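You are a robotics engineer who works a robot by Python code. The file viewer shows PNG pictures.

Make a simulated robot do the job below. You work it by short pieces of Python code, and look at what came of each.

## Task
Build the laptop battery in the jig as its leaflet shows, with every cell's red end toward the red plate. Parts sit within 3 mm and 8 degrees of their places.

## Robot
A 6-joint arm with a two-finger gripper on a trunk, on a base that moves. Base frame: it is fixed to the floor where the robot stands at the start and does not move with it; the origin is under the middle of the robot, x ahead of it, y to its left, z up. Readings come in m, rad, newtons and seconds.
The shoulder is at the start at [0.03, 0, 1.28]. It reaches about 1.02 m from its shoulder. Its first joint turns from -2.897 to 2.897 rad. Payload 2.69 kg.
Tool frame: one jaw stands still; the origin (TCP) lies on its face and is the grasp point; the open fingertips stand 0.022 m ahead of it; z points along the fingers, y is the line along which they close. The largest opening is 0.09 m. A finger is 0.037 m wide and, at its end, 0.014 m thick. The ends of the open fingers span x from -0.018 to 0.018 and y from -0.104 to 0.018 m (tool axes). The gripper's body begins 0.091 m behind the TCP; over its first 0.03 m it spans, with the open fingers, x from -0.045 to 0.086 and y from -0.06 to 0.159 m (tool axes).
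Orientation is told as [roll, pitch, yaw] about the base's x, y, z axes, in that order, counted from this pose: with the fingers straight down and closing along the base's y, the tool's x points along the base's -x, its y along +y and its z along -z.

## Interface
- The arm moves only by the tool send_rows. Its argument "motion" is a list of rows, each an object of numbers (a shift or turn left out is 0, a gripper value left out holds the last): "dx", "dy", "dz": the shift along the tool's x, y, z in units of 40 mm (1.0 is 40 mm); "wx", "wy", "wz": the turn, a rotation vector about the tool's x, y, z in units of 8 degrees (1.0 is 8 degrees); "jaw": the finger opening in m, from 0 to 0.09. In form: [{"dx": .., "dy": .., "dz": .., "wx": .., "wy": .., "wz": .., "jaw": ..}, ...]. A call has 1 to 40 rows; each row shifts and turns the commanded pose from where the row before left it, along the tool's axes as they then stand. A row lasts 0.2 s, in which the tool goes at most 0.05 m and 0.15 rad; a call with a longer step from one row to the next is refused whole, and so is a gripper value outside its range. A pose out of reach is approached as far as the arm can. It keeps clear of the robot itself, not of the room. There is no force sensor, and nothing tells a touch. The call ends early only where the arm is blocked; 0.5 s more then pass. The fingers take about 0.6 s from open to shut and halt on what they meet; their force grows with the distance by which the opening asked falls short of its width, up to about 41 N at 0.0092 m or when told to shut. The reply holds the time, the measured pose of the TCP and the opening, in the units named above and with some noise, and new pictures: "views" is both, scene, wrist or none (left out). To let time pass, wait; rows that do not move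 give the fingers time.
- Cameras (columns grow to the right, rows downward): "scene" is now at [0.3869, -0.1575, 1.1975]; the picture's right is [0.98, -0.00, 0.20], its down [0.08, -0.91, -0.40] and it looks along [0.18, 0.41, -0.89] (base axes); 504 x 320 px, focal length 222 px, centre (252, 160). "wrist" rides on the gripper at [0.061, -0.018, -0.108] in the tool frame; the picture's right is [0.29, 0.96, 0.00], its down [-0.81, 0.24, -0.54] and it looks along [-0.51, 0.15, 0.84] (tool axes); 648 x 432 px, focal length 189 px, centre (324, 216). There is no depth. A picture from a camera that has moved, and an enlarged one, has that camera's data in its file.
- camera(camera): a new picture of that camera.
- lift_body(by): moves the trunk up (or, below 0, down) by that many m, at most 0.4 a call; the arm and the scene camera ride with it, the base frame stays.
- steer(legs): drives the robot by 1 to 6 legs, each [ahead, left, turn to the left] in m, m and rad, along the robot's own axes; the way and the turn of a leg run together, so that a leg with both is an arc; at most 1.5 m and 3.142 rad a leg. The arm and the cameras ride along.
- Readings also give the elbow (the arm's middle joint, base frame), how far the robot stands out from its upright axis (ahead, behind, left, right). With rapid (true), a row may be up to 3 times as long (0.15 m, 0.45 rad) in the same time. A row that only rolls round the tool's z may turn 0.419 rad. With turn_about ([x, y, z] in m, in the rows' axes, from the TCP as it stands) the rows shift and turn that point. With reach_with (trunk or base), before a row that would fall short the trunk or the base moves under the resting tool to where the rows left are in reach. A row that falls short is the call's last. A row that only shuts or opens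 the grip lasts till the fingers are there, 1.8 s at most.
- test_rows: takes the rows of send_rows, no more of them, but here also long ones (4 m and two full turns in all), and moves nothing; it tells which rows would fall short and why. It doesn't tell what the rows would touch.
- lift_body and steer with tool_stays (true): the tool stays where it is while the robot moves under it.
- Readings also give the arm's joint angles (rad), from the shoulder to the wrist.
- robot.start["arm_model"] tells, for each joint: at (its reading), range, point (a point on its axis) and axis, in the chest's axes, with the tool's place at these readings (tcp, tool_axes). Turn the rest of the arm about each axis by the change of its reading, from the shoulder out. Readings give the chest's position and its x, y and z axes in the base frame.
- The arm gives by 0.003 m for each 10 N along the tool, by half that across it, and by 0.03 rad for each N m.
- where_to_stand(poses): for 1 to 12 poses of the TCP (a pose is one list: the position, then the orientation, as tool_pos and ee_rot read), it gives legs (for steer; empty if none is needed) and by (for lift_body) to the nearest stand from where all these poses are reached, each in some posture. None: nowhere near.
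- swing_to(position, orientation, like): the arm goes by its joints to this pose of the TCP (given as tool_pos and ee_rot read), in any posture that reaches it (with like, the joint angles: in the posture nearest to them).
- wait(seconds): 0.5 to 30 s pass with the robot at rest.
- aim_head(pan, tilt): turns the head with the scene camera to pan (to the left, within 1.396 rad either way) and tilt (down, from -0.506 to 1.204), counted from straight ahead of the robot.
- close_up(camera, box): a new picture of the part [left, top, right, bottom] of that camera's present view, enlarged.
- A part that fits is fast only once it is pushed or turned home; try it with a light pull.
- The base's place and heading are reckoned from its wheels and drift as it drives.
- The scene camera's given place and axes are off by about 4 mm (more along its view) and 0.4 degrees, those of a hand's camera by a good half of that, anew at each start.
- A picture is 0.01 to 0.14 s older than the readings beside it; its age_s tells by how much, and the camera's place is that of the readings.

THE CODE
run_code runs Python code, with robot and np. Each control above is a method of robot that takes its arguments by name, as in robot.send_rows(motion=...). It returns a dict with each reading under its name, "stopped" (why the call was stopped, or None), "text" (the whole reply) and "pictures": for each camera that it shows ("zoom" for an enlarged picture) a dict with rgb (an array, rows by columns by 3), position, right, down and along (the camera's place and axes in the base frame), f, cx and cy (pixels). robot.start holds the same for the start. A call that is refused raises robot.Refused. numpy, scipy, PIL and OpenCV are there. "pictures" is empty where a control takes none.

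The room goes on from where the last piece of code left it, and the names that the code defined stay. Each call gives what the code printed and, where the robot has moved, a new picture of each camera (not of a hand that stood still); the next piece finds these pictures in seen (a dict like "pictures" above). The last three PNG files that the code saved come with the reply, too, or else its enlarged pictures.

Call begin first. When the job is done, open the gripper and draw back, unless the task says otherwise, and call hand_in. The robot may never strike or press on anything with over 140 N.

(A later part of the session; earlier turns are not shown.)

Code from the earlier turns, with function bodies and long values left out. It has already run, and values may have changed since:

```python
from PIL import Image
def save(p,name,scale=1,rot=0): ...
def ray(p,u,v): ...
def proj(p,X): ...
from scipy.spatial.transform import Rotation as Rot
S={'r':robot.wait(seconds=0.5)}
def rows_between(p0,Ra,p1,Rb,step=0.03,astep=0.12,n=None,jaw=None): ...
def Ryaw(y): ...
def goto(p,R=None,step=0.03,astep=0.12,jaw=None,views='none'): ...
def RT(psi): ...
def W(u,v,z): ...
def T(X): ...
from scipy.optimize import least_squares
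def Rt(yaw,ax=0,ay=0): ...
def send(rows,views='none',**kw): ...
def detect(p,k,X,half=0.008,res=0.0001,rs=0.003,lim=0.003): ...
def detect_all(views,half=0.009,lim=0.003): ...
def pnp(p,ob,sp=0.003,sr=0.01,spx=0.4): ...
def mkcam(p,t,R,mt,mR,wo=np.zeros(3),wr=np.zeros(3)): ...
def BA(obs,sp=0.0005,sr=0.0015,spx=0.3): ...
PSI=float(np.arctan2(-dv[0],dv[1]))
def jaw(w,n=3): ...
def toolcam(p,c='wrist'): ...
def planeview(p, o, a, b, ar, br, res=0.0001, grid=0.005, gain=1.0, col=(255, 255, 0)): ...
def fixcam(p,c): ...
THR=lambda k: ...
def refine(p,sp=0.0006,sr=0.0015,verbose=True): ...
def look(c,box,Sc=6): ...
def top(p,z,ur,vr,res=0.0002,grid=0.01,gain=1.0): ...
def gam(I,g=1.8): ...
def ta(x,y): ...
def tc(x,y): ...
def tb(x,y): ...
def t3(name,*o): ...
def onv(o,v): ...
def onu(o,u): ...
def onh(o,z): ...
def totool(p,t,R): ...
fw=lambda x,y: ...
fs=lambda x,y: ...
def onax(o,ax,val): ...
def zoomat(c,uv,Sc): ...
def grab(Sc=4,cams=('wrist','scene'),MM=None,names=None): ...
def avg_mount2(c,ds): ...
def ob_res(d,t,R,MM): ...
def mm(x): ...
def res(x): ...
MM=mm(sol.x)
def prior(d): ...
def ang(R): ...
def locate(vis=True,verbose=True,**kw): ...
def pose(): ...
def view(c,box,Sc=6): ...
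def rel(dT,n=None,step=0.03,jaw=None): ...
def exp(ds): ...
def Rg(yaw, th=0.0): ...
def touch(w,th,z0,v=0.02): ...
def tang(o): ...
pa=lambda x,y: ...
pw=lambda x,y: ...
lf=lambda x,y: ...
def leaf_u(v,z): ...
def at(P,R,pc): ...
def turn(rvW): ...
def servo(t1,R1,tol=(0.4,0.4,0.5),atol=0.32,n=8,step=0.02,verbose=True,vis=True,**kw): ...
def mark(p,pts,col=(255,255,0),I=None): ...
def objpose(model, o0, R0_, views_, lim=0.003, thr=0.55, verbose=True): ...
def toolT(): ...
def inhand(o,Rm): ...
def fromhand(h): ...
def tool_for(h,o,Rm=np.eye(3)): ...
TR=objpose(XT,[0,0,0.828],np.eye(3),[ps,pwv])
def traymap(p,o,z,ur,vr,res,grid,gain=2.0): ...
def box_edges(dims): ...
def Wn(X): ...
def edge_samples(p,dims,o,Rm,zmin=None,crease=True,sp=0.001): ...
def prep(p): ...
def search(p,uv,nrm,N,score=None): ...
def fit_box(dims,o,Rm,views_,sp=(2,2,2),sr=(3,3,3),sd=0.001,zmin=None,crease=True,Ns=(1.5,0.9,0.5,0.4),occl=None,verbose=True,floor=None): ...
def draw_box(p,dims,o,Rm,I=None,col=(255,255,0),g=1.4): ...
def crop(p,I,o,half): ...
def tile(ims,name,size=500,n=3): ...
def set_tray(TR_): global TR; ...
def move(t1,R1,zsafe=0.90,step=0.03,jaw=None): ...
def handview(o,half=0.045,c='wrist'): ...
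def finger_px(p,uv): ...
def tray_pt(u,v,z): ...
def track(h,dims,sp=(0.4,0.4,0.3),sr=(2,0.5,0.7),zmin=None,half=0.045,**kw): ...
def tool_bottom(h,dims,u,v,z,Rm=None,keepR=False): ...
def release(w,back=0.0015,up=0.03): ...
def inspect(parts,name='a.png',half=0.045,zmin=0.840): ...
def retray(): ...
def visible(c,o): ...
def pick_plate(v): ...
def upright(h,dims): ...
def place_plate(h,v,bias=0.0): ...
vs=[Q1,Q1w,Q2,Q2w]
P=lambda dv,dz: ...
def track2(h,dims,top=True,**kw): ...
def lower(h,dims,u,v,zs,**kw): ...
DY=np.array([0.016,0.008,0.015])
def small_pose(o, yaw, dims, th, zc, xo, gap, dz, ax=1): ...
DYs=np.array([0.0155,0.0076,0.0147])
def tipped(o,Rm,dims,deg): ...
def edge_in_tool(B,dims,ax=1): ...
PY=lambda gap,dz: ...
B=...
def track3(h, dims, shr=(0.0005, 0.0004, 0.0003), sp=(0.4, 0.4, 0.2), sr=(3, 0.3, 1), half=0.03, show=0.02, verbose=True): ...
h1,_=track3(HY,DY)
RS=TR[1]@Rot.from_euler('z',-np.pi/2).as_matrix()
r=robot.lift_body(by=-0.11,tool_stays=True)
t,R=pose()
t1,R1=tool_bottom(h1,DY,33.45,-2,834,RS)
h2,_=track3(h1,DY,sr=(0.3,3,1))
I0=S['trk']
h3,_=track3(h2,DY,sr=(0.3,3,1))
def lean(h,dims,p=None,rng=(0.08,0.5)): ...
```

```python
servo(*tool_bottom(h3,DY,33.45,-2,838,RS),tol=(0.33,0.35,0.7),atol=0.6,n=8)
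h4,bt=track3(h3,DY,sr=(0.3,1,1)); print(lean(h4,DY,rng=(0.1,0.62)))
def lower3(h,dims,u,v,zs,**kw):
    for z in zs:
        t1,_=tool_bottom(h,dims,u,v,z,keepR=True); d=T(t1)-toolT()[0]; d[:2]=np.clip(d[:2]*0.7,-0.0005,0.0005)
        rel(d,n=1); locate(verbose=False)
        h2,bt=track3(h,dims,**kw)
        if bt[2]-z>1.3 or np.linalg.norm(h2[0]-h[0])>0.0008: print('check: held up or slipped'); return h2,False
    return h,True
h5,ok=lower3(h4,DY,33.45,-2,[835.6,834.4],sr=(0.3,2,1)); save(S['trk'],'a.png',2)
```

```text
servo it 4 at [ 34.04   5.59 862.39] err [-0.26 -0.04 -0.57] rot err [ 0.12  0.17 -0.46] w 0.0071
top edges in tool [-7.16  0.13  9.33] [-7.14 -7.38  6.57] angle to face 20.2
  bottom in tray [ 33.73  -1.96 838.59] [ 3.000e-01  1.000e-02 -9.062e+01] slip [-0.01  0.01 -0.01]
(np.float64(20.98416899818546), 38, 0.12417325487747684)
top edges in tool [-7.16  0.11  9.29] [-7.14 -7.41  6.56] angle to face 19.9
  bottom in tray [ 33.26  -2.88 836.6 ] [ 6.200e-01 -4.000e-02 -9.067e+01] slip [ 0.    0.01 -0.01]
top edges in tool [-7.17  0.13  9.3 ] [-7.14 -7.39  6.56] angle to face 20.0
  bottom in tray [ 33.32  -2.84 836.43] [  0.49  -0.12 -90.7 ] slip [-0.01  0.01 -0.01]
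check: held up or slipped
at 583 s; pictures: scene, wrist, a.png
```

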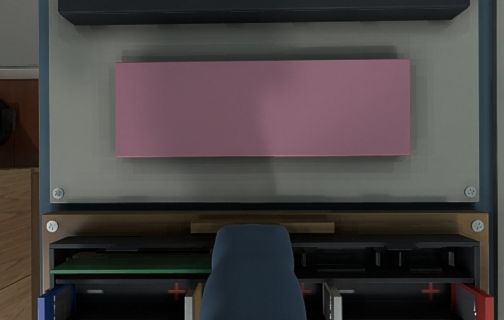

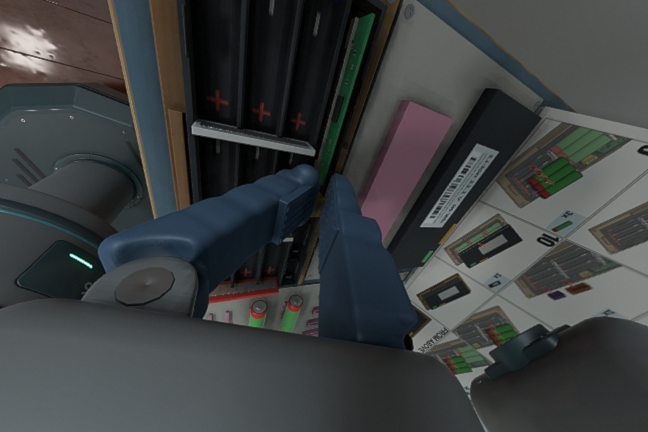

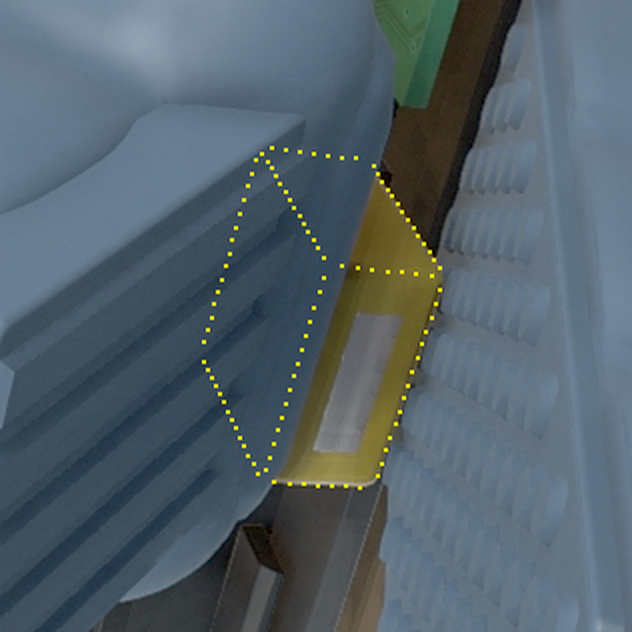

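```python
rel([0,0,0.008],n=3); rel([0,0,0.022],n=2); locate(verbose=False)
def tool_bottom_w(h,dims,P_,Rm=None):
    R=toolT()[1] if Rm is None else Rm@h[1].T
    return W(*(np.array(P_)/1000-R@(h[0]-h[1][:,2]*dims[2]/2))),RT(PSI)@R
rel([0.08,0,0],step=0.015); locate()
servo(*tool_bottom_w(h5,DY,[115,0,837]),tol=(2,2,0.6))
servo(*tool_bottom_w(h5,DY,[115,0,833.1]),tol=(3,3,0.4))
h6,_=track3(h5,DY,sr=(0.3,2,1))
jaw(0.0085,2); jaw(0.0118,3); o,Rm=fromhand(h6)
rel([0.001,0,0.001]); rel([0,0,0.03],step=0.01)
move(W(0.19,0.0,0.91),Rg(np.pi/2,0),zsafe=0.91); locate()
o[2]=0.8329+0.0075; vs=[handview(o,0.025,c) for c in ('wrist','scene')]
B=fit_box(DYs,o,Rm,vs,sp=(2,2,0.4),sr=(0.1,0.1,3),crease=False,occl=finger_px,Ns=(2,1.2,0.8,0.5)); tile([crop(p,draw_box(p,*B),o,0.02) for p in vs],'a.png',600)
```

```text
loc [113.84   5.02 885.49] [ 20.33   0.74 -90.23] n 14 rms 1.8 corr [-0.6 -0.   0.1] w 0.0071
servo it 2 at [115.58   7.6  860.83] err [ 0.02 -0.56 -0.04] rot err [ 0.1   0.02 -0.03] w 0.0071
servo it 1 at [115.17   7.74 856.62] err [ 0.39 -0.71  0.27] rot err [-0.05  0.05  0.01] w 0.0071
top edges in tool [-6.99  0.04  9.39] [-6.98 -7.44  6.57] angle to face 20.7
  bottom in tray [1.1463e+02 4.0000e-02 8.3277e+02] [-2.800e-01 -3.000e-02 -9.053e+01] slip [ 0.17 -0.15  0.02]
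STOPPED None time: 595.9
tool_pos: [0.6197, 0.1932, 0.9099]
ee_rot: [0.312, 0.092, -2.387]
width: 0.0117
joint angles: [-0.417, 0.489, 0.0, 1.599, -0.34, 0.888, 3.012]
elbow: [0.239, 0.0896, 1.2855]
out of reach, approached as far as the arm can: row 7 (row 7: joint 6 at its end (1 is at the shoulder); short by 0.001 m and 0.07 rad)
joints allow a turn about the tool's z of: [0.0, -5.934]
trunk travel left (down, up): [-0.018, 0.522]
robot x, y, heading: [0.0004, 0.0013, 0.005]
stands out: [0.691, 0.27, 0.294, 0.27]
chest position: [0.0035, 0.0005, 0.9487]
chest axes: [[1.0, 0.0, -0.0032], [0.0, 1.0, -0.0011], [0.0032, 0.0011, 1.0]]
head pan, tilt: [0.002, 0.353]
Traceback (most recent call last):
  File "code78", line 12, in <module>
    move(W(0.19,0.0,0.91),Rg(np.pi/2,0),zsafe=0.91); locate()
    ~~~~^^^^^^^^^^^^^^^^^^^^^^^^^^^^^^^^^^^^^^^^^^^
  File "code51", line 12, in move
    return send(rows)
  File "code21", line 6, in send
    print('STOPPED',r['stopped'],r['text']); raise RuntimeError('stopped')
                                             ^^^^^^^^^^^^^^^^^^^^^^^^^^^^^
RuntimeError: stopped
at 596 s; pictures: scene, wrist, 4728_zoom.png, 4729_zoom.png, 4731_zoom.png
```

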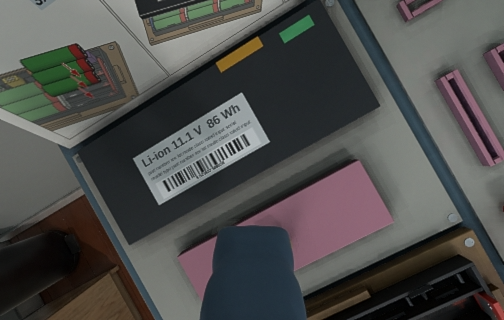

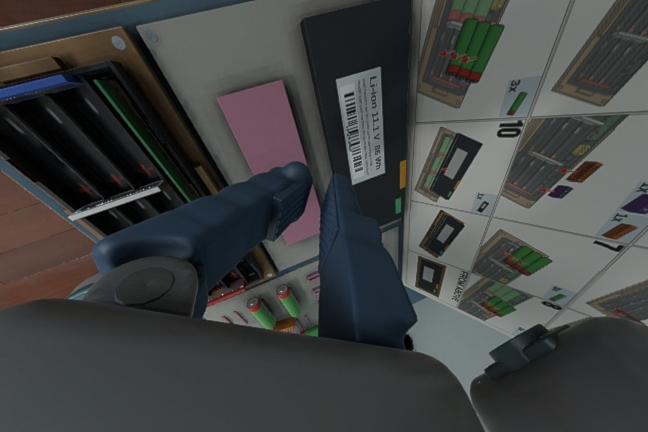

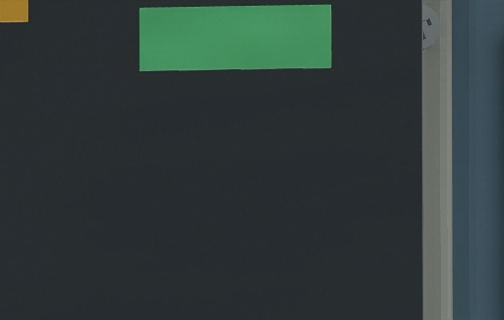

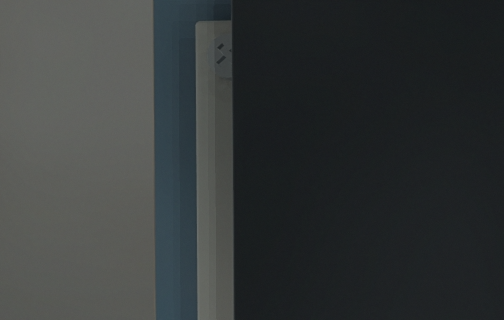

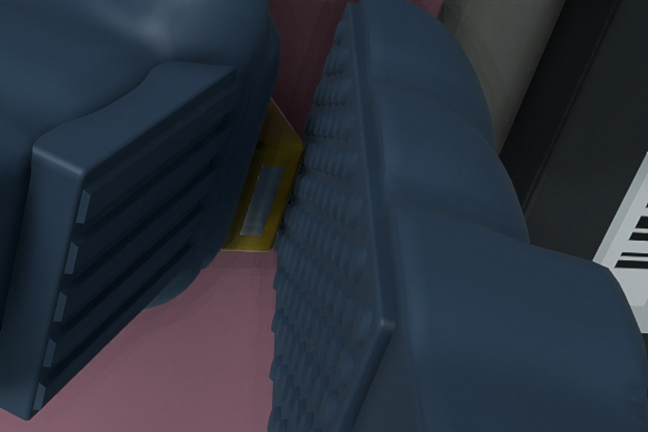

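```python
def yawtilt(R):
    Rt_=RT(PSI).T@R; x=-Rt_[:,0]; yw=np.arctan2(x[1],x[0])
    if yw<-2.4: yw+=2*np.pi
    return yw,Rot.from_matrix(Ryaw(PSI+yw).T@R).as_rotvec()
def path_rows(p0,Ra,p1,Rb,step=0.03,astep=0.12,jaw=None):
    y0,a0=yawtilt(Ra); y1,a1=yawtilt(Rb)
    n=max(1,int(np.ceil(np.linalg.norm(p1-p0)/step)),int(np.ceil((abs(y1-y0)+np.linalg.norm(a1-a0))/astep)))
    rows=[]; p,R=p0,Ra
    for i in range(1,n+1):
        s=i/n; pn=p0+(p1-p0)*s; Rn=Ryaw(PSI+y0+(y1-y0)*s)@Rot.from_rotvec(a0+(a1-a0)*s).as_matrix()
        rows+=rows_between(p,R,pn,Rn,n=1,jaw=jaw); p,R=pn,Rn
    return rows
def move(t1,R1,zsafe=0.90,step=0.03,jaw=None):
    t,R=pose(); rows=[]; a=t.copy()
    if a[2]<zsafe-0.002: b=a.copy(); b[2]=zsafe; rows+=rows_between(a,R,b,R,step=0.015); a=b
    b=np.array(t1,float); b[2]=max(zsafe,b[2]); rows+=path_rows(a,R,b,R1,step=step,jaw=jaw)
    if t1[2]<b[2]-1e-4: rows+=rows_between(b,R1,np.array(t1),R1,step=0.015)
    if len(rows)<=40:
        tx=robot.test_rows(motion=rows)['text']
        if 'every row is in reach' not in tx: raise RuntimeError(tx)
    return send(rows)
def locate(vis=True,verbose=True,**kw):
    d=grab(**kw) if vis else grab(cams=())
    t0,Ra=prior(d); y=np.zeros(6); rms=0; drop=[]
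    f=lambda y:np.concatenate([ob_res(d,t0+y[:3],Rot.from_rotvec(y[3:]).as_matrix()@Ra,MM),y[:3]/0.00035,y[3:]/0.0009])
    while d['ob']:
        s=least_squares(f,y,x_scale=0.001); y=s.x; rms=np.sqrt(np.mean(s.fun[:-6]**2))
        e=np.linalg.norm(s.fun[:-6].reshape(-1,2),axis=1)
        if e.max()<2.6 or len(e)<3: break
        o=d['ob'].pop(int(np.argmax(e))); drop.append(o[0][0]+o[1])
    t,R=t0+y[:3],Rot.from_rotvec(y[3:]).as_matrix()@Ra
    S['t'],S['R'],S['tr']=t,R,d['r']
    if verbose: print('loc',np.round(T(t)*1000,2),ang(R),'n',len(d['ob']),'rms %.1f'%rms,'corr',np.round(y[:3]*1000,1),'w',d['r']['width'],'dropped',drop)
    return t,R
move(W(0.14,-0.03,0.92),Rg(0,0),zsafe=0.92); move(W(0.18,-0.02,0.91),Rg(np.pi/2,0),zsafe=0.91); locate()
o[2]=0.8329+0.0075; vs=[handview(o,0.025,c) for c in ('wrist','scene')]
B=fit_box(DYs,o,Rm,vs,sp=(2,2,0.4),sr=(0.1,0.1,3),crease=False,occl=finger_px,Ns=(2,1.2,0.8,0.5)); tile([crop(p,draw_box(p,*B),o,0.02) for p in vs],'a.png',600)
```

```text
loc [179.81 -18.   908.38] [ 2.800e-01 -7.000e-02  9.012e+01] n 8 rms 0.3 corr [ 0.5  0.3 -0.2] w 0.0117 dropped ['wk3', 'sk3']
box [15.5  7.6 14.7] at [1.1390e+02 3.0000e-01 8.4029e+02] [ -0.34  -0.26 -89.62] n [72, 45] med 0.09
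at 605 s; pictures: scene, wrist, a.png
```

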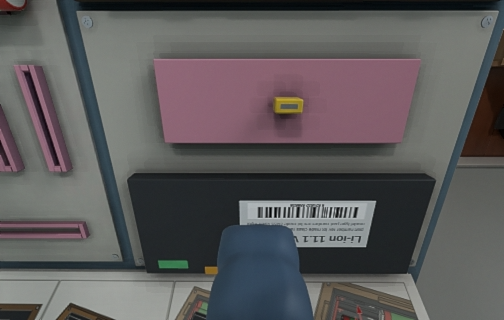

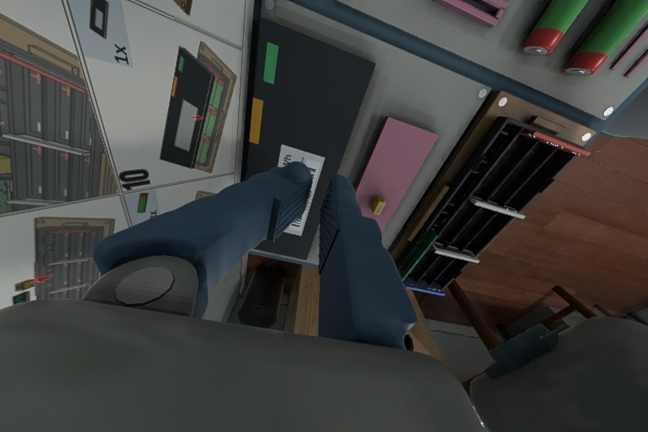

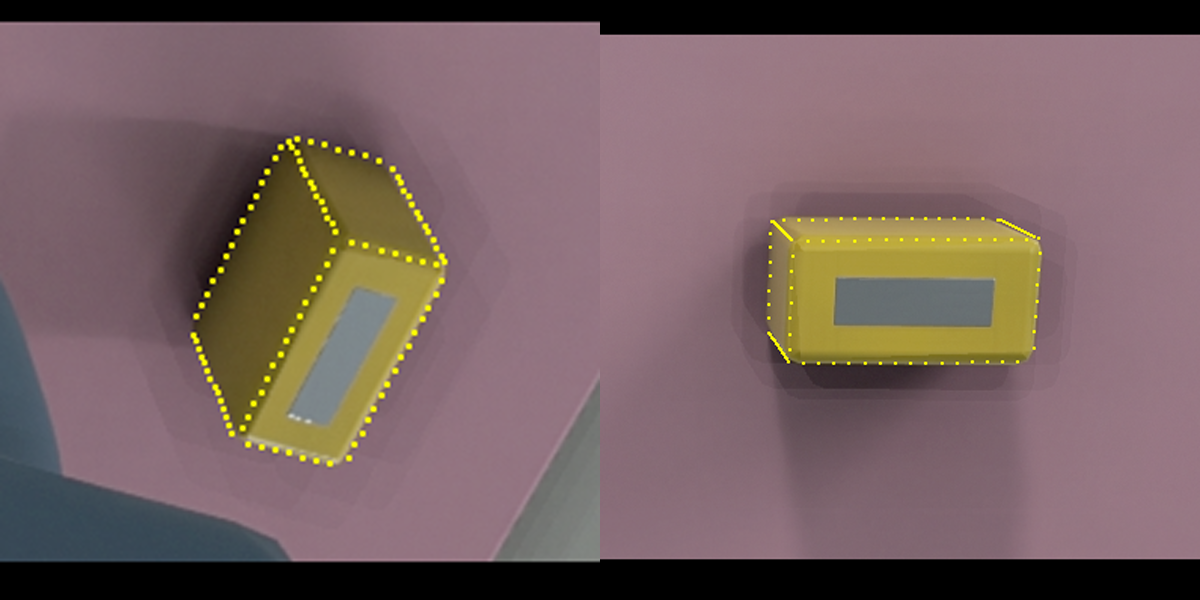

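```python
def grip_small(o,yaw,dims,th_deg,zc,xo,wopen,wshut,shr=np.array([0.0005,0.0004,0.0003]),zsafe=0.90,exp=5):
    th=np.radians(th_deg); Rm=Rot.from_euler('z',yaw).as_matrix(); o=o.copy(); ds=dims-shr
    P=lambda gap,dz:small_pose(o,yaw,dims,th,zc,xo,gap,dz)
    ytol=lambda a,b,z:(abs(np.cos(yaw))*a+abs(np.sin(yaw))*b,abs(np.cos(yaw))*b+abs(np.sin(yaw))*a,z)
    move(*P(1.8,20),jaw=wopen,zsafe=zsafe); servo(*P(1.8,20),tol=(0.8,0.8,1.0),atol=0.3)
    servo(*P(1.8,11),tol=ytol(0.9,0.5,0.8)); servo(*P(1.7,4),tol=ytol(0.9,0.6,0.8)); servo(*P(1.4,0),tol=ytol(0.9,0.6,0.6))
    p=handview(o,0.035); Ba=fit_box(ds,o,Rm,[p],sp=(0.7,0.7,0.05),sr=(0.1,0.1,1),crease=False,occl=finger_px); edge_in_tool(Ba,dims); o[:2]=Ba[1][:2]
    servo(*P(-0.1,0.0),tol=ytol(0.9,0.4,0.35))
    p=handview(o,0.035); Ba=fit_box(ds,o,Ba[2],[p],sp=(0.7,0.7,0.05),sr=(0.1,0.1,1),crease=False,occl=finger_px); edge_in_tool(Ba,dims); I0=crop(p,draw_box(p,*Ba,g=1.8),o,0.025)
    r=jaw(wshut,3); rel([0,0,0.005],n=2); rel([0,0,0.015],n=2); locate()
    ot,Rt_=tipped(Ba[1],Ba[2],ds,exp); S['h0']=h=(S['hgrab'] if False else None)
    return Ba,I0
def grip_small(o,yaw,dims,th_deg,zc,xo,wopen,wshut,shr=np.array([0.0005,0.0004,0.0003]),zsafe=0.90,exp=5):
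    th=np.radians(th_deg); Rm=Rot.from_euler('z',yaw).as_matrix(); o=o.copy(); ds=dims-shr
    P=lambda gap,dz:small_pose(o,yaw,dims,th,zc,xo,gap,dz)
    ytol=lambda a,b,z:(abs(np.cos(yaw))*a+abs(np.sin(yaw))*b,abs(np.cos(yaw))*b+abs(np.sin(yaw))*a,z)
    move(*P(1.8,20),jaw=wopen,zsafe=zsafe); servo(*P(1.8,20),tol=(0.8,0.8,1.0),atol=0.3)
    servo(*P(1.8,11),tol=ytol(0.9,0.5,0.8)); servo(*P(1.7,4),tol=ytol(0.9,0.6,0.8)); servo(*P(1.4,0),tol=ytol(0.9,0.6,0.6))
    p=handview(o,0.035); Ba=fit_box(ds,o,Rm,[p],sp=(0.7,0.7,0.05),sr=(0.1,0.1,1),crease=False,occl=finger_px); edge_in_tool(Ba,dims); o[:2]=Ba[1][:2]
    servo(*P(-0.1,0.0),tol=ytol(0.9,0.4,0.35))
    p=handview(o,0.035); Ba=fit_box(ds,o,Ba[2],[p],sp=(0.7,0.7,0.05),sr=(0.1,0.1,1),crease=False,occl=finger_px); a,b=edge_in_tool(Ba,dims); I0=crop(p,draw_box(p,*Ba,g=1.8),o,0.025)
    h=inhand(*Ba[1:]); Rh=h[1]@Rot.from_euler('x',-exp,degrees=True).as_matrix(); a[1]=0.1
    h=(a/1000-Rh@(dims*[0,0.5,0.5]),Rh)
    r=jaw(wshut,3); print('w',r['width']); locate(verbose=False)
    h,_=track3(h,dims,sr=(3,3,1),show=0.025,half=0.035); I1=S['trk']
    tile([I0,I1],'a.png',600); return h
HY=grip_small(np.array([B[1][0],B[1][1],0.8404]),np.radians(90.4),DY,24,11.3,0,0.012,0.0046)
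print(lean(HY,DY))
```

```text
servo it 2 at [1.1221e+02 1.3000e-01 8.7774e+02] err [0.49 0.16 0.48] rot err [-0.18  0.05  0.23] w 0.0117
servo it 1 at [1.1302e+02 2.7000e-01 8.6952e+02] err [-0.33  0.02 -0.3 ] rot err [-0.2   0.04  0.22] w 0.0117
servo it 1 at [1.1267e+02 2.6000e-01 8.6240e+02] err [ 0.13  0.03 -0.18] rot err [-0.22  0.05  0.22] w 0.0117
servo it 2 at [1.1253e+02 3.9000e-01 8.5800e+02] err [ 0.56 -0.1   0.22] rot err [-0.19  0.03  0.26] w 0.0117
box [15.5  7.6 14.7] at [1.1417e+02 1.8000e-01 8.4039e+02] [-0.    0.   90.08] n [43] med 0.04
top edges in tool [ 0.21 -1.92 10.2 ] [ 0.28 -9.24  6.97] angle to face 23.8
servo it 3 at [1.1517e+02 5.4000e-01 8.5851e+02] err [-0.3  -0.35 -0.28] rot err [-0.17  0.06  0.23] w 0.0117
box [15.5  7.6 14.7] at [1.1491e+02 3.0000e-02 8.4039e+02] [-1.000e-02  0.000e+00  9.085e+01] n [48] med 0.08
top edges in tool [ 0.55 -0.39 11.43] [ 0.52 -7.71  8.19] angle to face 23.8
w 0.0033
top edges in tool [ 0.16 -0.05 11.27] [ 0.12 -7.11  7.51] angle to face 28.0
  bottom in tray [ 1.1627e+02 -5.7000e-01  8.3591e+02] [-4.28  0.97 90.65] slip [-0.28 -0.09 -0.06]
code76:10: RankWarning: Polyfit may be poorly conditioned
  c=np.polyfit(s[ok],d[ok],1); e=d-np.polyval(c,s); ok&=abs(e)<max(0.4,2*np.std(e[ok]))
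code76:10: RankWarning: Polyfit may be poorly conditioned
  c=np.polyfit(s[ok],d[ok],1); e=d-np.polyval(c,s); ok&=abs(e)<max(0.4,2*np.std(e[ok]))
code76:10: RankWarning: Polyfit may be poorly conditioned
  c=np.polyfit(s[ok],d[ok],1); e=d-np.polyval(c,s); ok&=abs(e)<max(0.4,2*np.std(e[ok]))
(np.float64(10.608542501163079), 1, 0.0)
at 618 s; pictures: scene, wrist, a.png
```

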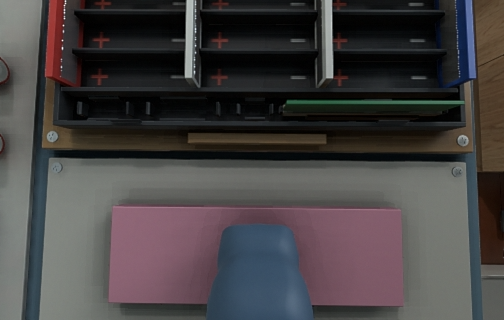

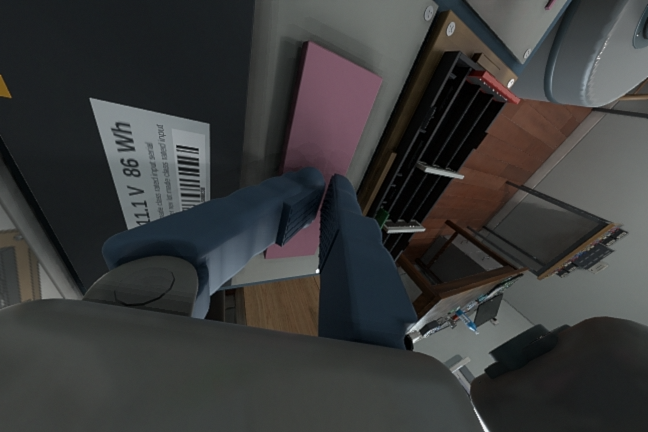

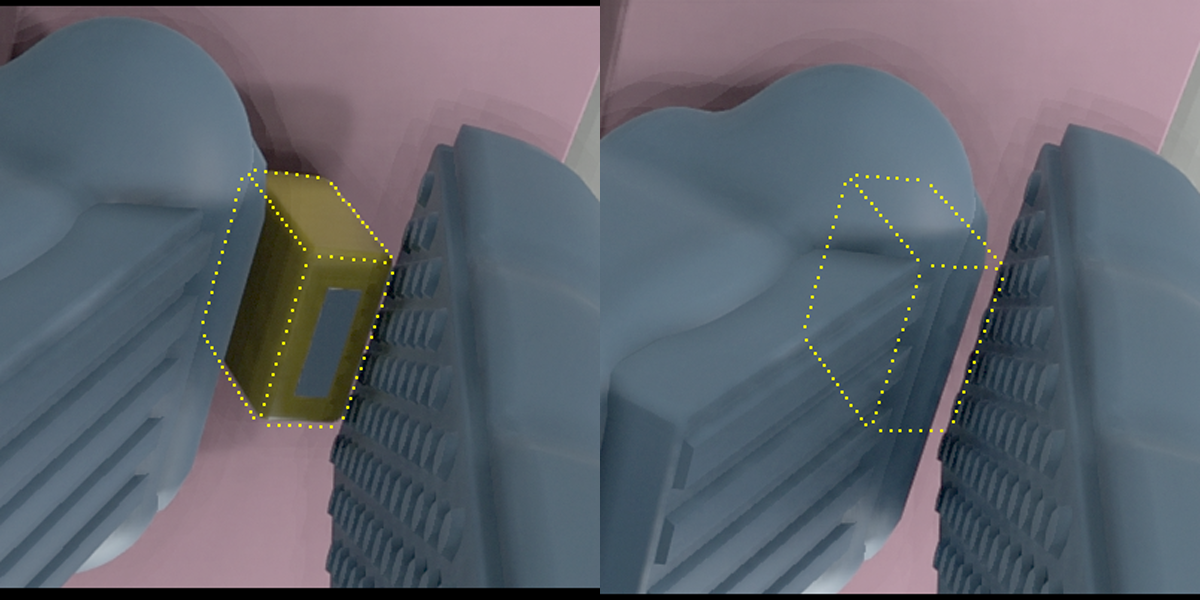

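```python
rel([0,0,0.02],n=3); rel([0,0,0.02],n=2)
move(W(0.18,-0.02,0.91),Rg(np.pi/2,0),zsafe=0.91); locate()
p=view('scene',[170,60,400,220],6); save(p,'a.png',0.7)
```

```text
loc [181.13 -21.33 909.8 ] [-1.000e-02 -2.800e-01  9.004e+01] n 10 rms 0.4 corr [-0.1  0.1 -0.2] w 0.004 dropped []
at 621 s; pictures: scene, wrist, a.png
```

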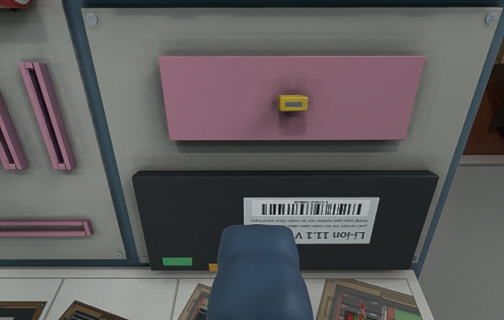

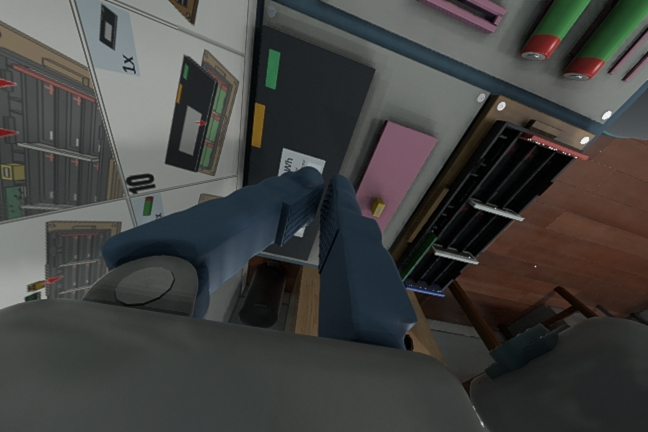

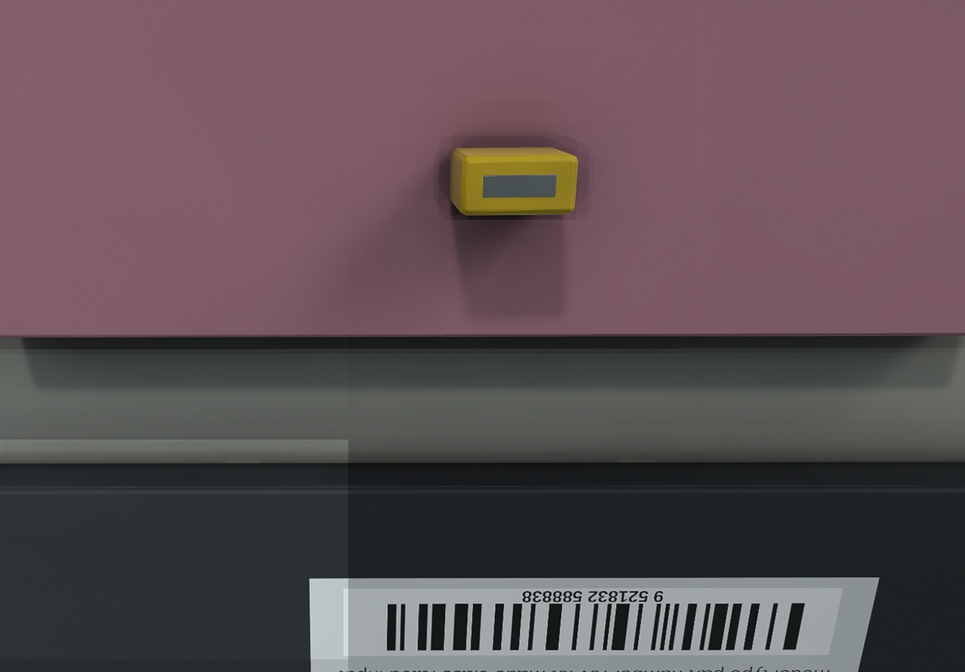

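```python
o=np.array([0.115,0.0,0.8404]); vs=[handview(o,0.025,c) for c in ('wrist','scene')]
B=fit_box(DYs,o,Rot.from_euler('z',90.5,degrees=True).as_matrix(),vs,sp=(2,2,0.4),sr=(0.1,0.1,3),crease=False,occl=finger_px,Ns=(2,1.2,0.8,0.5))
yw=Rot.from_matrix(B[2]).as_euler('xyz')[2]
HY=grip_small(np.array([B[1][0],B[1][1],0.8403]),yw,DY,22.5,10.0,0,0.012,0.0050)
```

```text
box [15.5  7.6 14.7] at [1.1448e+02 2.0000e-02 8.4032e+02] [1.000e-01 1.000e-02 9.115e+01] n [72, 49] med 0.10
servo it 1 at [ 1.1225e+02 -7.1000e-01  8.7772e+02] err [ 0.25  0.69 -0.68] rot err [0.22 0.04 0.08] w 0.0118
servo it 5 at [ 1.1201e+02 -4.0000e-02  8.6841e+02] err [ 0.5   0.02 -0.37] rot err [0.2  0.04 0.07] w 0.0118
servo it 2 at [ 1.1241e+02 -4.3000e-01  8.6156e+02] err [ 0.2   0.41 -0.53] rot err [0.22 0.04 0.1 ] w 0.0118
servo it 5 at [ 1.1273e+02 -4.2000e-01  8.5725e+02] err [ 0.17  0.41 -0.22] rot err [0.21 0.05 0.08] w 0.0118
box [15.5  7.6 14.7] at [ 1.1464e+02 -2.2000e-01  8.4029e+02] [-0.    0.   90.88] n [44] med 0.05
top edges in tool [-0.17 -1.72  9.53] [-0.12 -9.1   6.44] angle to face 22.7
servo it 7 at [ 1.1456e+02 -5.0000e-02  8.5726e+02] err [ 0.   -0.18 -0.22] rot err [0.21 0.04 0.1 ] w 0.0118
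box [15.5  7.6 14.7] at [1.1523e+02 3.3000e-01 8.4029e+02] [-1.000e-02 -1.000e-02  9.172e+01] n [45] med 0.05
top edges in tool [-0.31 -0.59 10.02] [-0.38 -7.97  6.93] angle to face 22.7
w 0.0059
top edges in tool [-0.55  0.49 10.4 ] [-0.62 -6.39  6.33] angle to face 30.6
  bottom in tray [ 1.1653e+02 -3.3000e-01  8.3327e+02] [-7.83  0.35 91.39] slip [-0.21  0.16  0.02]
at 646 s; pictures: scene, wrist, a.png
```

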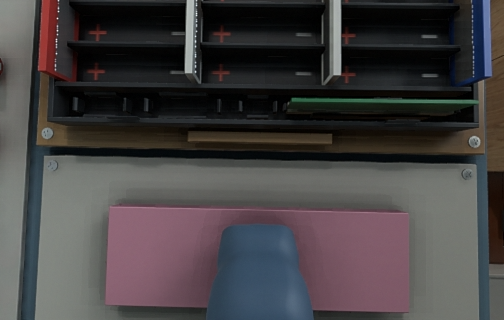

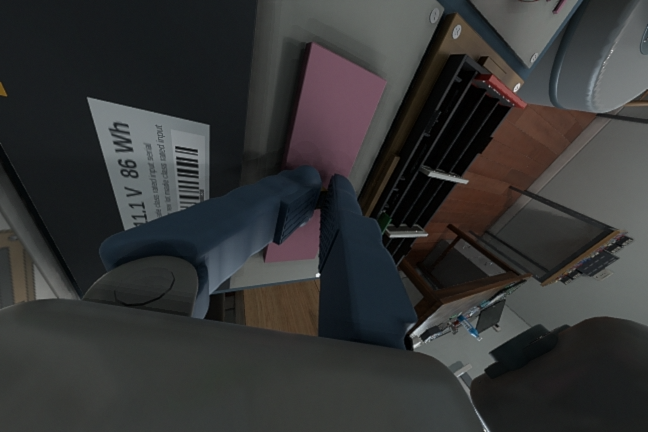

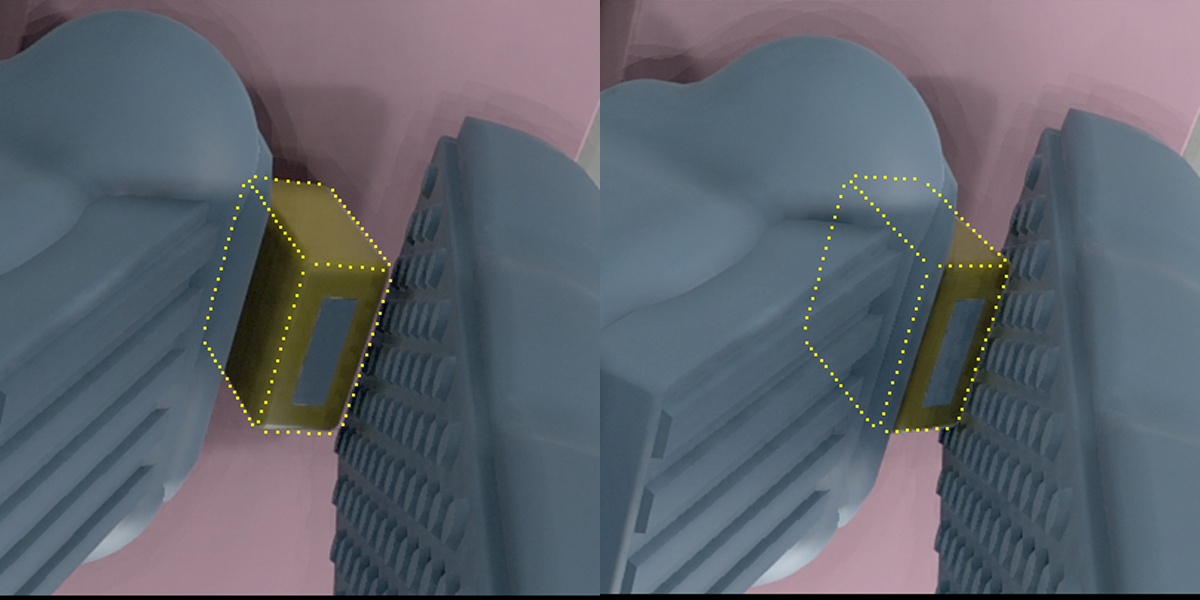

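```python
rel([0,0,0.003],n=2); locate(verbose=False); HY,_=track3(HY,DY,sr=(3,3,1),show=0.02); I0=S['trk']; print(S['r']['width'],lean(HY,DY,rng=(0.08,0.35)))
r=robot.wait(seconds=4); S['r']=r; locate(verbose=False); h,_=track3(HY,DY,sr=(3,3,1),show=0.02); print(S['r']['width'],lean(h,DY,rng=(0.08,0.35)))
tile([I0,S['trk']],'a.png',600)
```

```text
top edges in tool [-0.58  0.52 10.58] [-0.63 -6.25  6.33] angle to face 32.1
  bottom in tray [ 1.1707e+02 -2.3000e-01  8.3657e+02] [-9.34  0.1  91.28] slip [-0.05 -0.08 -0.01]
0.0059 (np.float64(40.40756487661898), 32, 0.14019426362661785)
top edges in tool [-0.61  0.54 10.72] [-0.64 -6.15  6.34] angle to face 33.2
  bottom in tray [ 1.1728e+02 -1.9000e-01  8.3657e+02] [-1.045e+01  6.000e-02  9.123e+01] slip [-0.03 -0.06 -0.  ]
0.0059 (np.float64(40.307695189840594), 33, 0.12122499142407878)
at 652 s; pictures: scene, wrist, a.png
```

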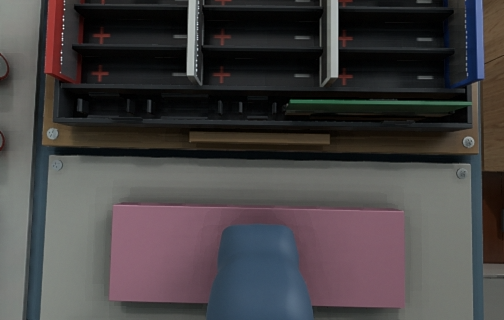

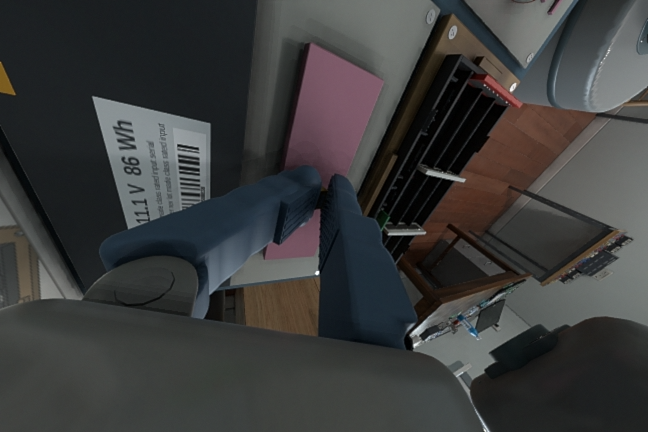

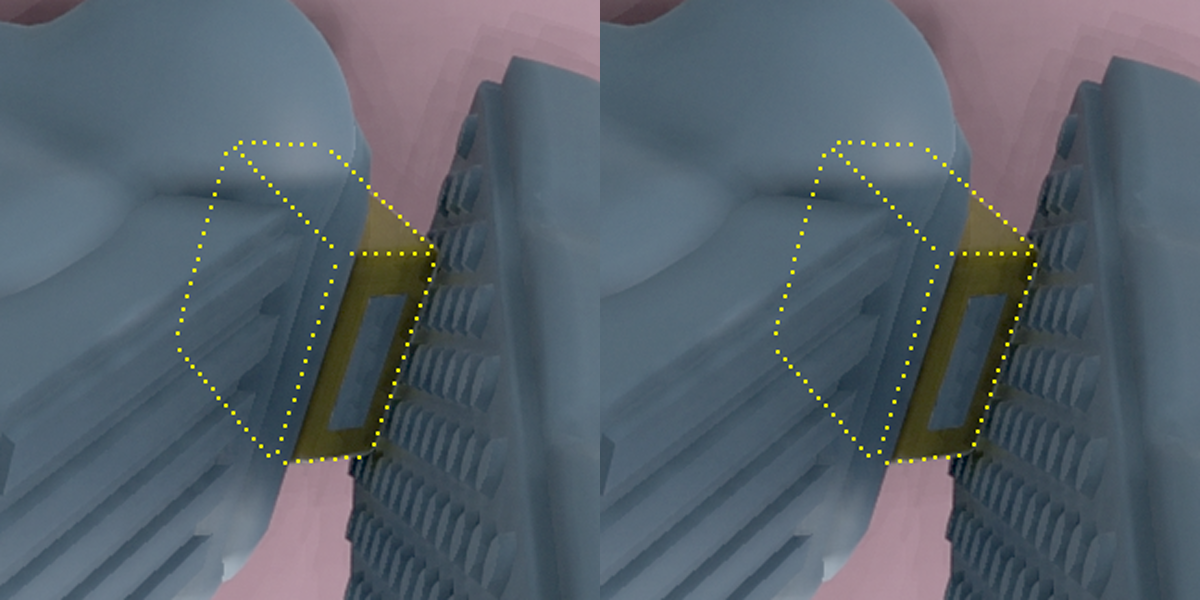

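```python
def edge_dir(p,a,b,N=4):
    a,b=np.array(a,float),np.array(b,float); s=np.linspace(0,1,30); uv=a+s[:,None]*(b-a); tg=(b-a)/np.linalg.norm(b-a); nr=np.tile([-tg[1],tg[0]],(30,1))
    d,ok=search(p,uv,nr,N); ok[:]=True
    for it in range(3):
        c=np.polyfit(s[ok],d[ok],1); e=d-np.polyval(c,s); ok&=abs(e)<max(0.3,2*np.std(e[ok]))
    q=uv+np.polyval(c,s)[:,None]*nr; t,R=pose(); n=R.T@np.cross(ray(p,*q[0])[1],ray(p,*q[-1])[1])
    return n/np.linalg.norm(n),np.std(e[ok])
o,Rm=fromhand(h); p=handview(o,0.03)
ps=[handview(o,0.03) for i in range(3)]; p['rgb']=np.mean([p['rgb']]+[q['rgb'] for q in ps],0).astype(np.uint8); p.pop('log',None)
u,v=proj(p,Wn(o+Rm[:,2]*0.0075)).astype(int); x0,y0=u-80,v-120
Image.fromarray(gam(p['rgb'][y0:y0+220,x0:x0+160],2.0)).resize((800,1100),Image.BICUBIC).save('a.png'); print(x0,y0)
```

```text
200 87
at 652 s; pictures: a.png
```

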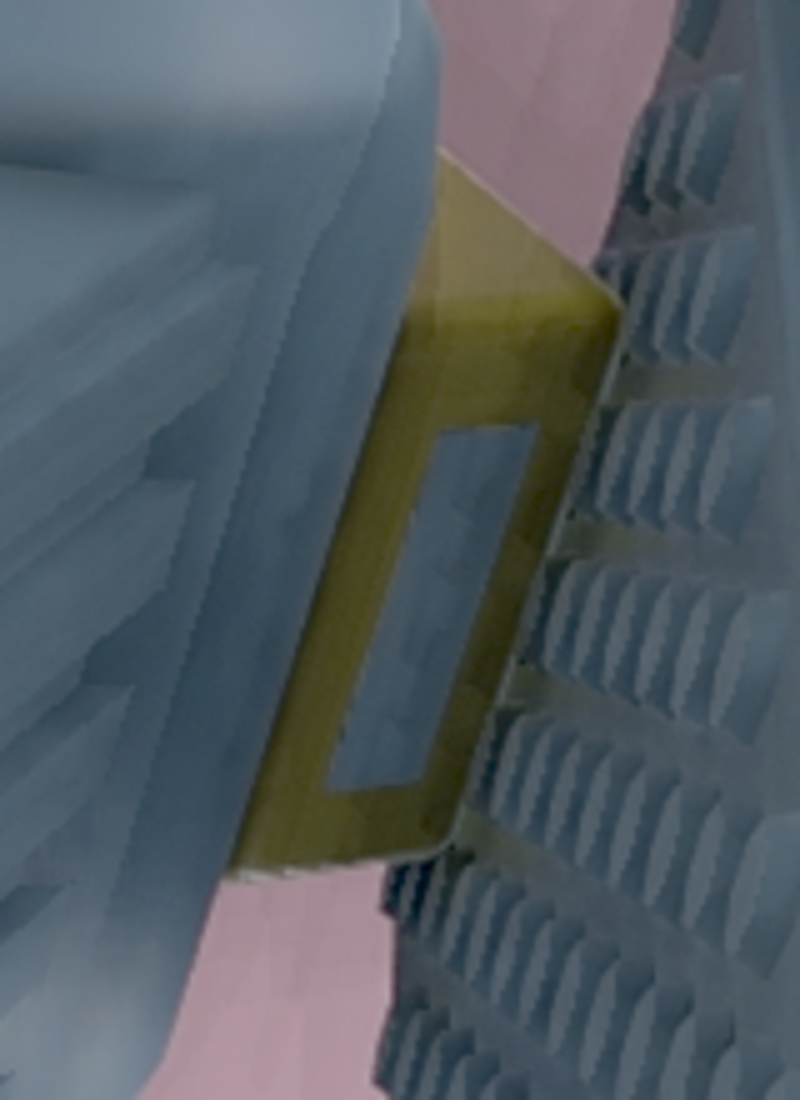

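```python
c5=lambda x,y:(x0+x/5,y0+y/5)
E={'vert':((450,157),(585,270),2),'far':((245,880),(380,861),1),'lab1':((445,432),(530,424),1),'lab2':((337,793),(415,783),1),'long1':((430,460),(335,770),0),'long2':((532,445),(430,765),0),'long3':((610,350),(470,810),0)}
N_={}
for k,(a,b,ax) in E.items():
    n,sd=edge_dir(p,c5(*a),c5(*b),3); N_[k]=(n,ax)
    if ax==2: print(k,np.degrees(np.arctan(n[2]/n[1])),sd)
    if ax==1: print(k,np.degrees(np.arctan(-n[1]/n[2])),sd)
f=lambda y:np.r_[[n@Rot.from_euler('zyx',y[::-1]).as_matrix()[:,ax]/0.01 for n,ax in N_.values()],y[1]/0.02,y[2]/0.02]
s=least_squares(f,[0.6,0,0]); print(np.degrees(s.x),s.fun)
```

```text
vert 38.91835310822207 0.09821283784200491
far 33.04726961899989 0.3497573102496417
lab1 36.076466341588024 0.10343795075349424
lab2 37.53478366930816 0.06091116446057535
[36.80605632 -0.91422128  0.79724193] [-0.46764816 -2.78678649  0.49740394  1.89227684  0.38416262  0.23217619
 -0.59432445 -0.79780857  0.69572483]
at 652 s; pictures: none, as the robot has not moved
```

```python
Rh=np.diag([-1.,1,-1]).copy()
Rh=Rot.from_euler('zyx',s.x[::-1]).as_matrix()@np.diag([-1.,1,-1])
a=np.array([-0.6,0.55,10.9])/1000; h=(a-Rh@(DY*[0,0.5,0.5]),Rh)
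print(np.round(fromhand(h)[1],2))
h,_=track3(h,DY,sr=(0.01,0.01,0.01),sp=(0.4,0.4,0.4)); I0=S['trk']
RS=TR[1]@Rot.from_euler('z',np.pi/2).as_matrix()@Rot.from_euler('x',-4,degrees=True).as_matrix()
t1,R1=tool_bottom(h,DY,33.45,-2,858,RS); print(ang(R1))
move(t1,R1,zsafe=0.895,step=0.02); locate()
servo(*tool_bottom(h,DY,33.45,-2,845,RS),tol=(0.6,0.6,0.8),atol=0.35)
servo(*tool_bottom(h,DY,33.45,-2,838,RS,keepR=True),tol=(0.35,0.3,0.7),n=12)
h2,_=track3(h,DY,sr=(0.01,0.01,0.01),sp=(0.4,0.4,0.4)); tile([I0,S['trk']],'a.png',600); print(lean(h2,DY,rng=(0.08,0.35)))
```

```text
[[-0.01 -0.97 -0.24]
 [ 1.   -0.01 -0.02]
 [ 0.02 -0.24  0.97]]
top edges in tool [-0.59  0.57 10.98] [-0.48 -5.84  6.19] angle to face 36.8
  bottom in tray [ 1.1801e+02 -3.0000e-02  8.3678e+02] [-13.99  -1.06  90.41] slip [0.01 0.02 0.08]
[32.81  0.97 90.95]
loc [ 34.93  -1.35 881.09] [32.62  0.76 90.83] n 19 rms 1.0 corr [0.3 0.6 0.1] w 0.0059 dropped ['sk2', 'sj3', 'sj1']
servo it 2 at [ 34.07  -2.3  868.44] err [0.52 0.46 0.18] rot err [-0.21  0.23  0.02] w 0.0059
servo it 1 at [ 34.49  -1.65 861.78] err [ 0.01 -0.28 -0.17] rot err [ 0.01 -0.01 -0.02] w 0.0059
top edges in tool [-0.51  0.59 11.12] [-0.4  -5.82  6.33] angle to face 36.8
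  bottom in tray [ 33.35  -1.82 838.06] [-4.21 -0.18 89.89] slip [0.09 0.02 0.14]
(np.float64(36.97257041780869), 35, 0.14045889141265247)
at 658 s; pictures: scene, wrist, a.png
```

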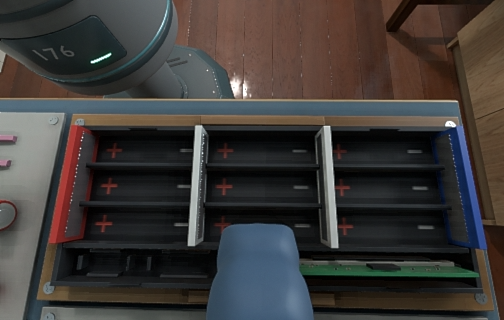

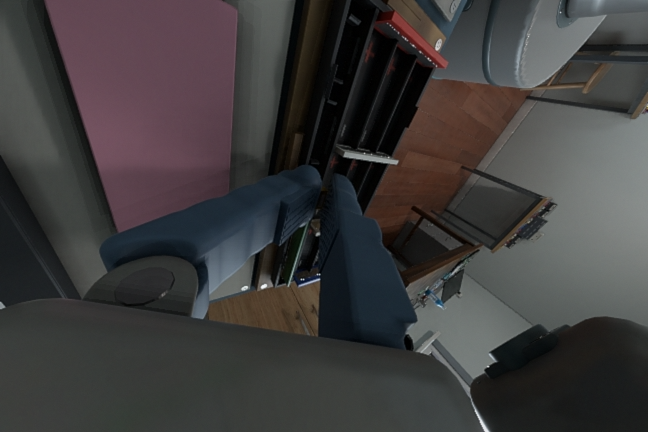

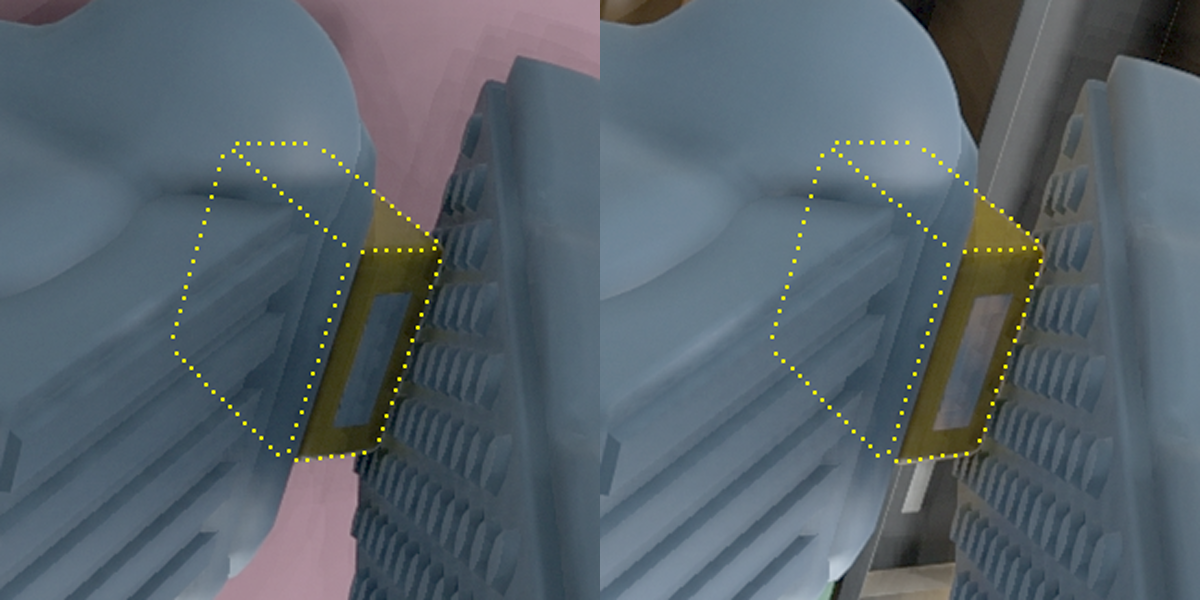

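```python
h=h2
for z in (836.3,835.2,834.3):
    h3,ok=lower3(h,DY,33.45,-2,[z],sr=(0.01,0.01,0.01),sp=(0.4,0.4,0.4)); print(S['r']['width'],lean(h3,DY,rng=(0.08,0.35)),ang(pose()[1]))
    if not ok: break
save(S['trk'],'a.png',2)
```

```text
top edges in tool [-0.55  0.59 11.2 ] [-0.44 -5.81  6.41] angle to face 36.8
  bottom in tray [ 32.98  -2.76 836.66] [-4.24 -0.17 89.85] slip [-0.05  0.01  0.07]
0.0059 (np.float64(42.17507754896389), 39, 0.2897288809628172) [32.56  0.8  90.8 ]
top edges in tool [-0.51  0.6  11.18] [-0.4  -5.81  6.39] angle to face 36.8
  bottom in tray [ 33.66  -1.68 834.27] [-4.2  -0.21 89.89] slip [-0.    0.01  0.06]
0.0059 (np.float64(31.358414761140775), 35, 0.21074980808239224) [32.61  0.76 90.83]
top edges in tool [-0.52  0.6  11.19] [-0.41 -5.81  6.4 ] angle to face 36.8
  bottom in tray [ 33.36  -1.6  834.9 ] [-4.2  -0.2  89.89] slip [-0.01  0.01  0.07]
0.0059 (np.float64(35.53797197434451), 40, 0.46823330425152415) [32.6   0.77 90.84]
at 661 s; pictures: scene, wrist, a.png
```

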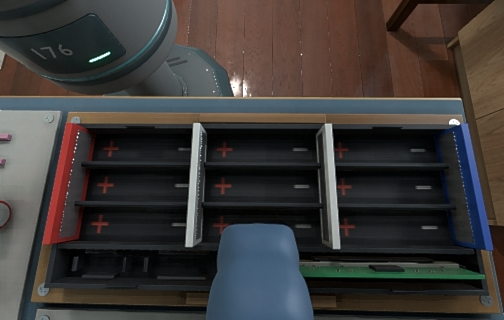

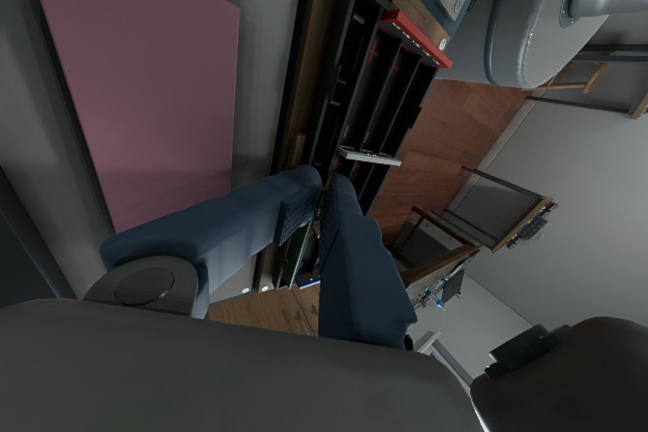

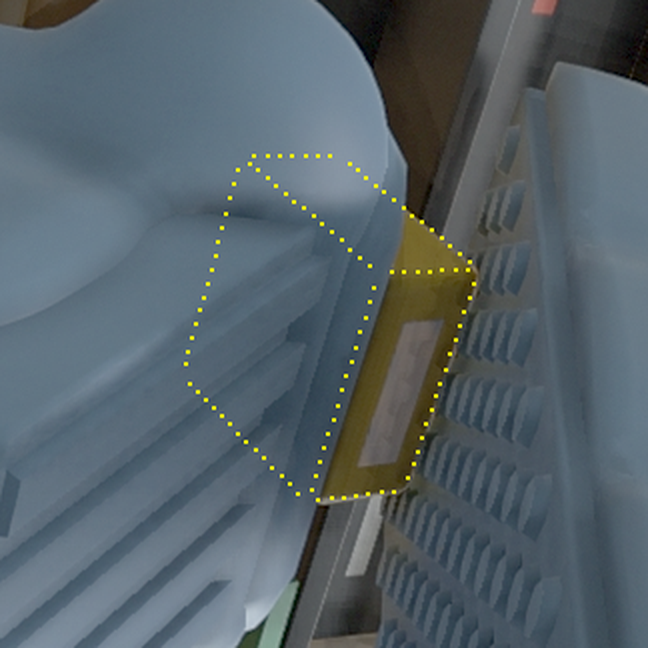

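```python
h3,ok=lower3(h,DY,33.45,-2,[833.8],sr=(0.01,0.01,0.01),sp=(0.4,0.4,0.4))
r=jaw(0.0088,3); print(r['width']); rel([0,0,0.004],n=2); rel([0,0,0.03],step=0.01)
move(W(0.10,-0.02,0.90),Rg(np.pi/2,0),zsafe=0.90,jaw=0.03)
locate(); o=tray_pt(33.45,-2,837.4); vs=[handview(o,0.025,c) for c in ('wrist','scene')]
B=fit_box(DYs,o,TR[1]@Rot.from_euler('z',np.pi/2).as_matrix(),vs,sp=(1,1,2),sr=(2,2,2),crease=False,occl=finger_px,zmin=0.839); tile([crop(p,draw_box(p,*B),o,0.025) for p in vs],'a.png',600)
```

```text
top edges in tool [-0.5   0.6  11.18] [-0.39 -5.81  6.39] angle to face 36.8
  bottom in tray [ 33.03  -1.56 833.55] [-4.26 -0.19 89.87] slip [0.01 0.01 0.05]
0.0068
loc [100.75 -22.12 896.85] [-2.300e-01  9.000e-02  9.032e+01] n 12 rms 1.0 corr [-0.5  0.5 -0.4] w 0.0298 dropped ['wj2', 'sj2', 'wj1', 'wk1', 'wm2', 'sk1']
box [15.5  7.6 14.7] at [ 33.52  -1.49 837.24] [ 0.8   0.12 90.09] n [28, 27] med 0.02
at 667 s; pictures: scene, wrist, a.png
```

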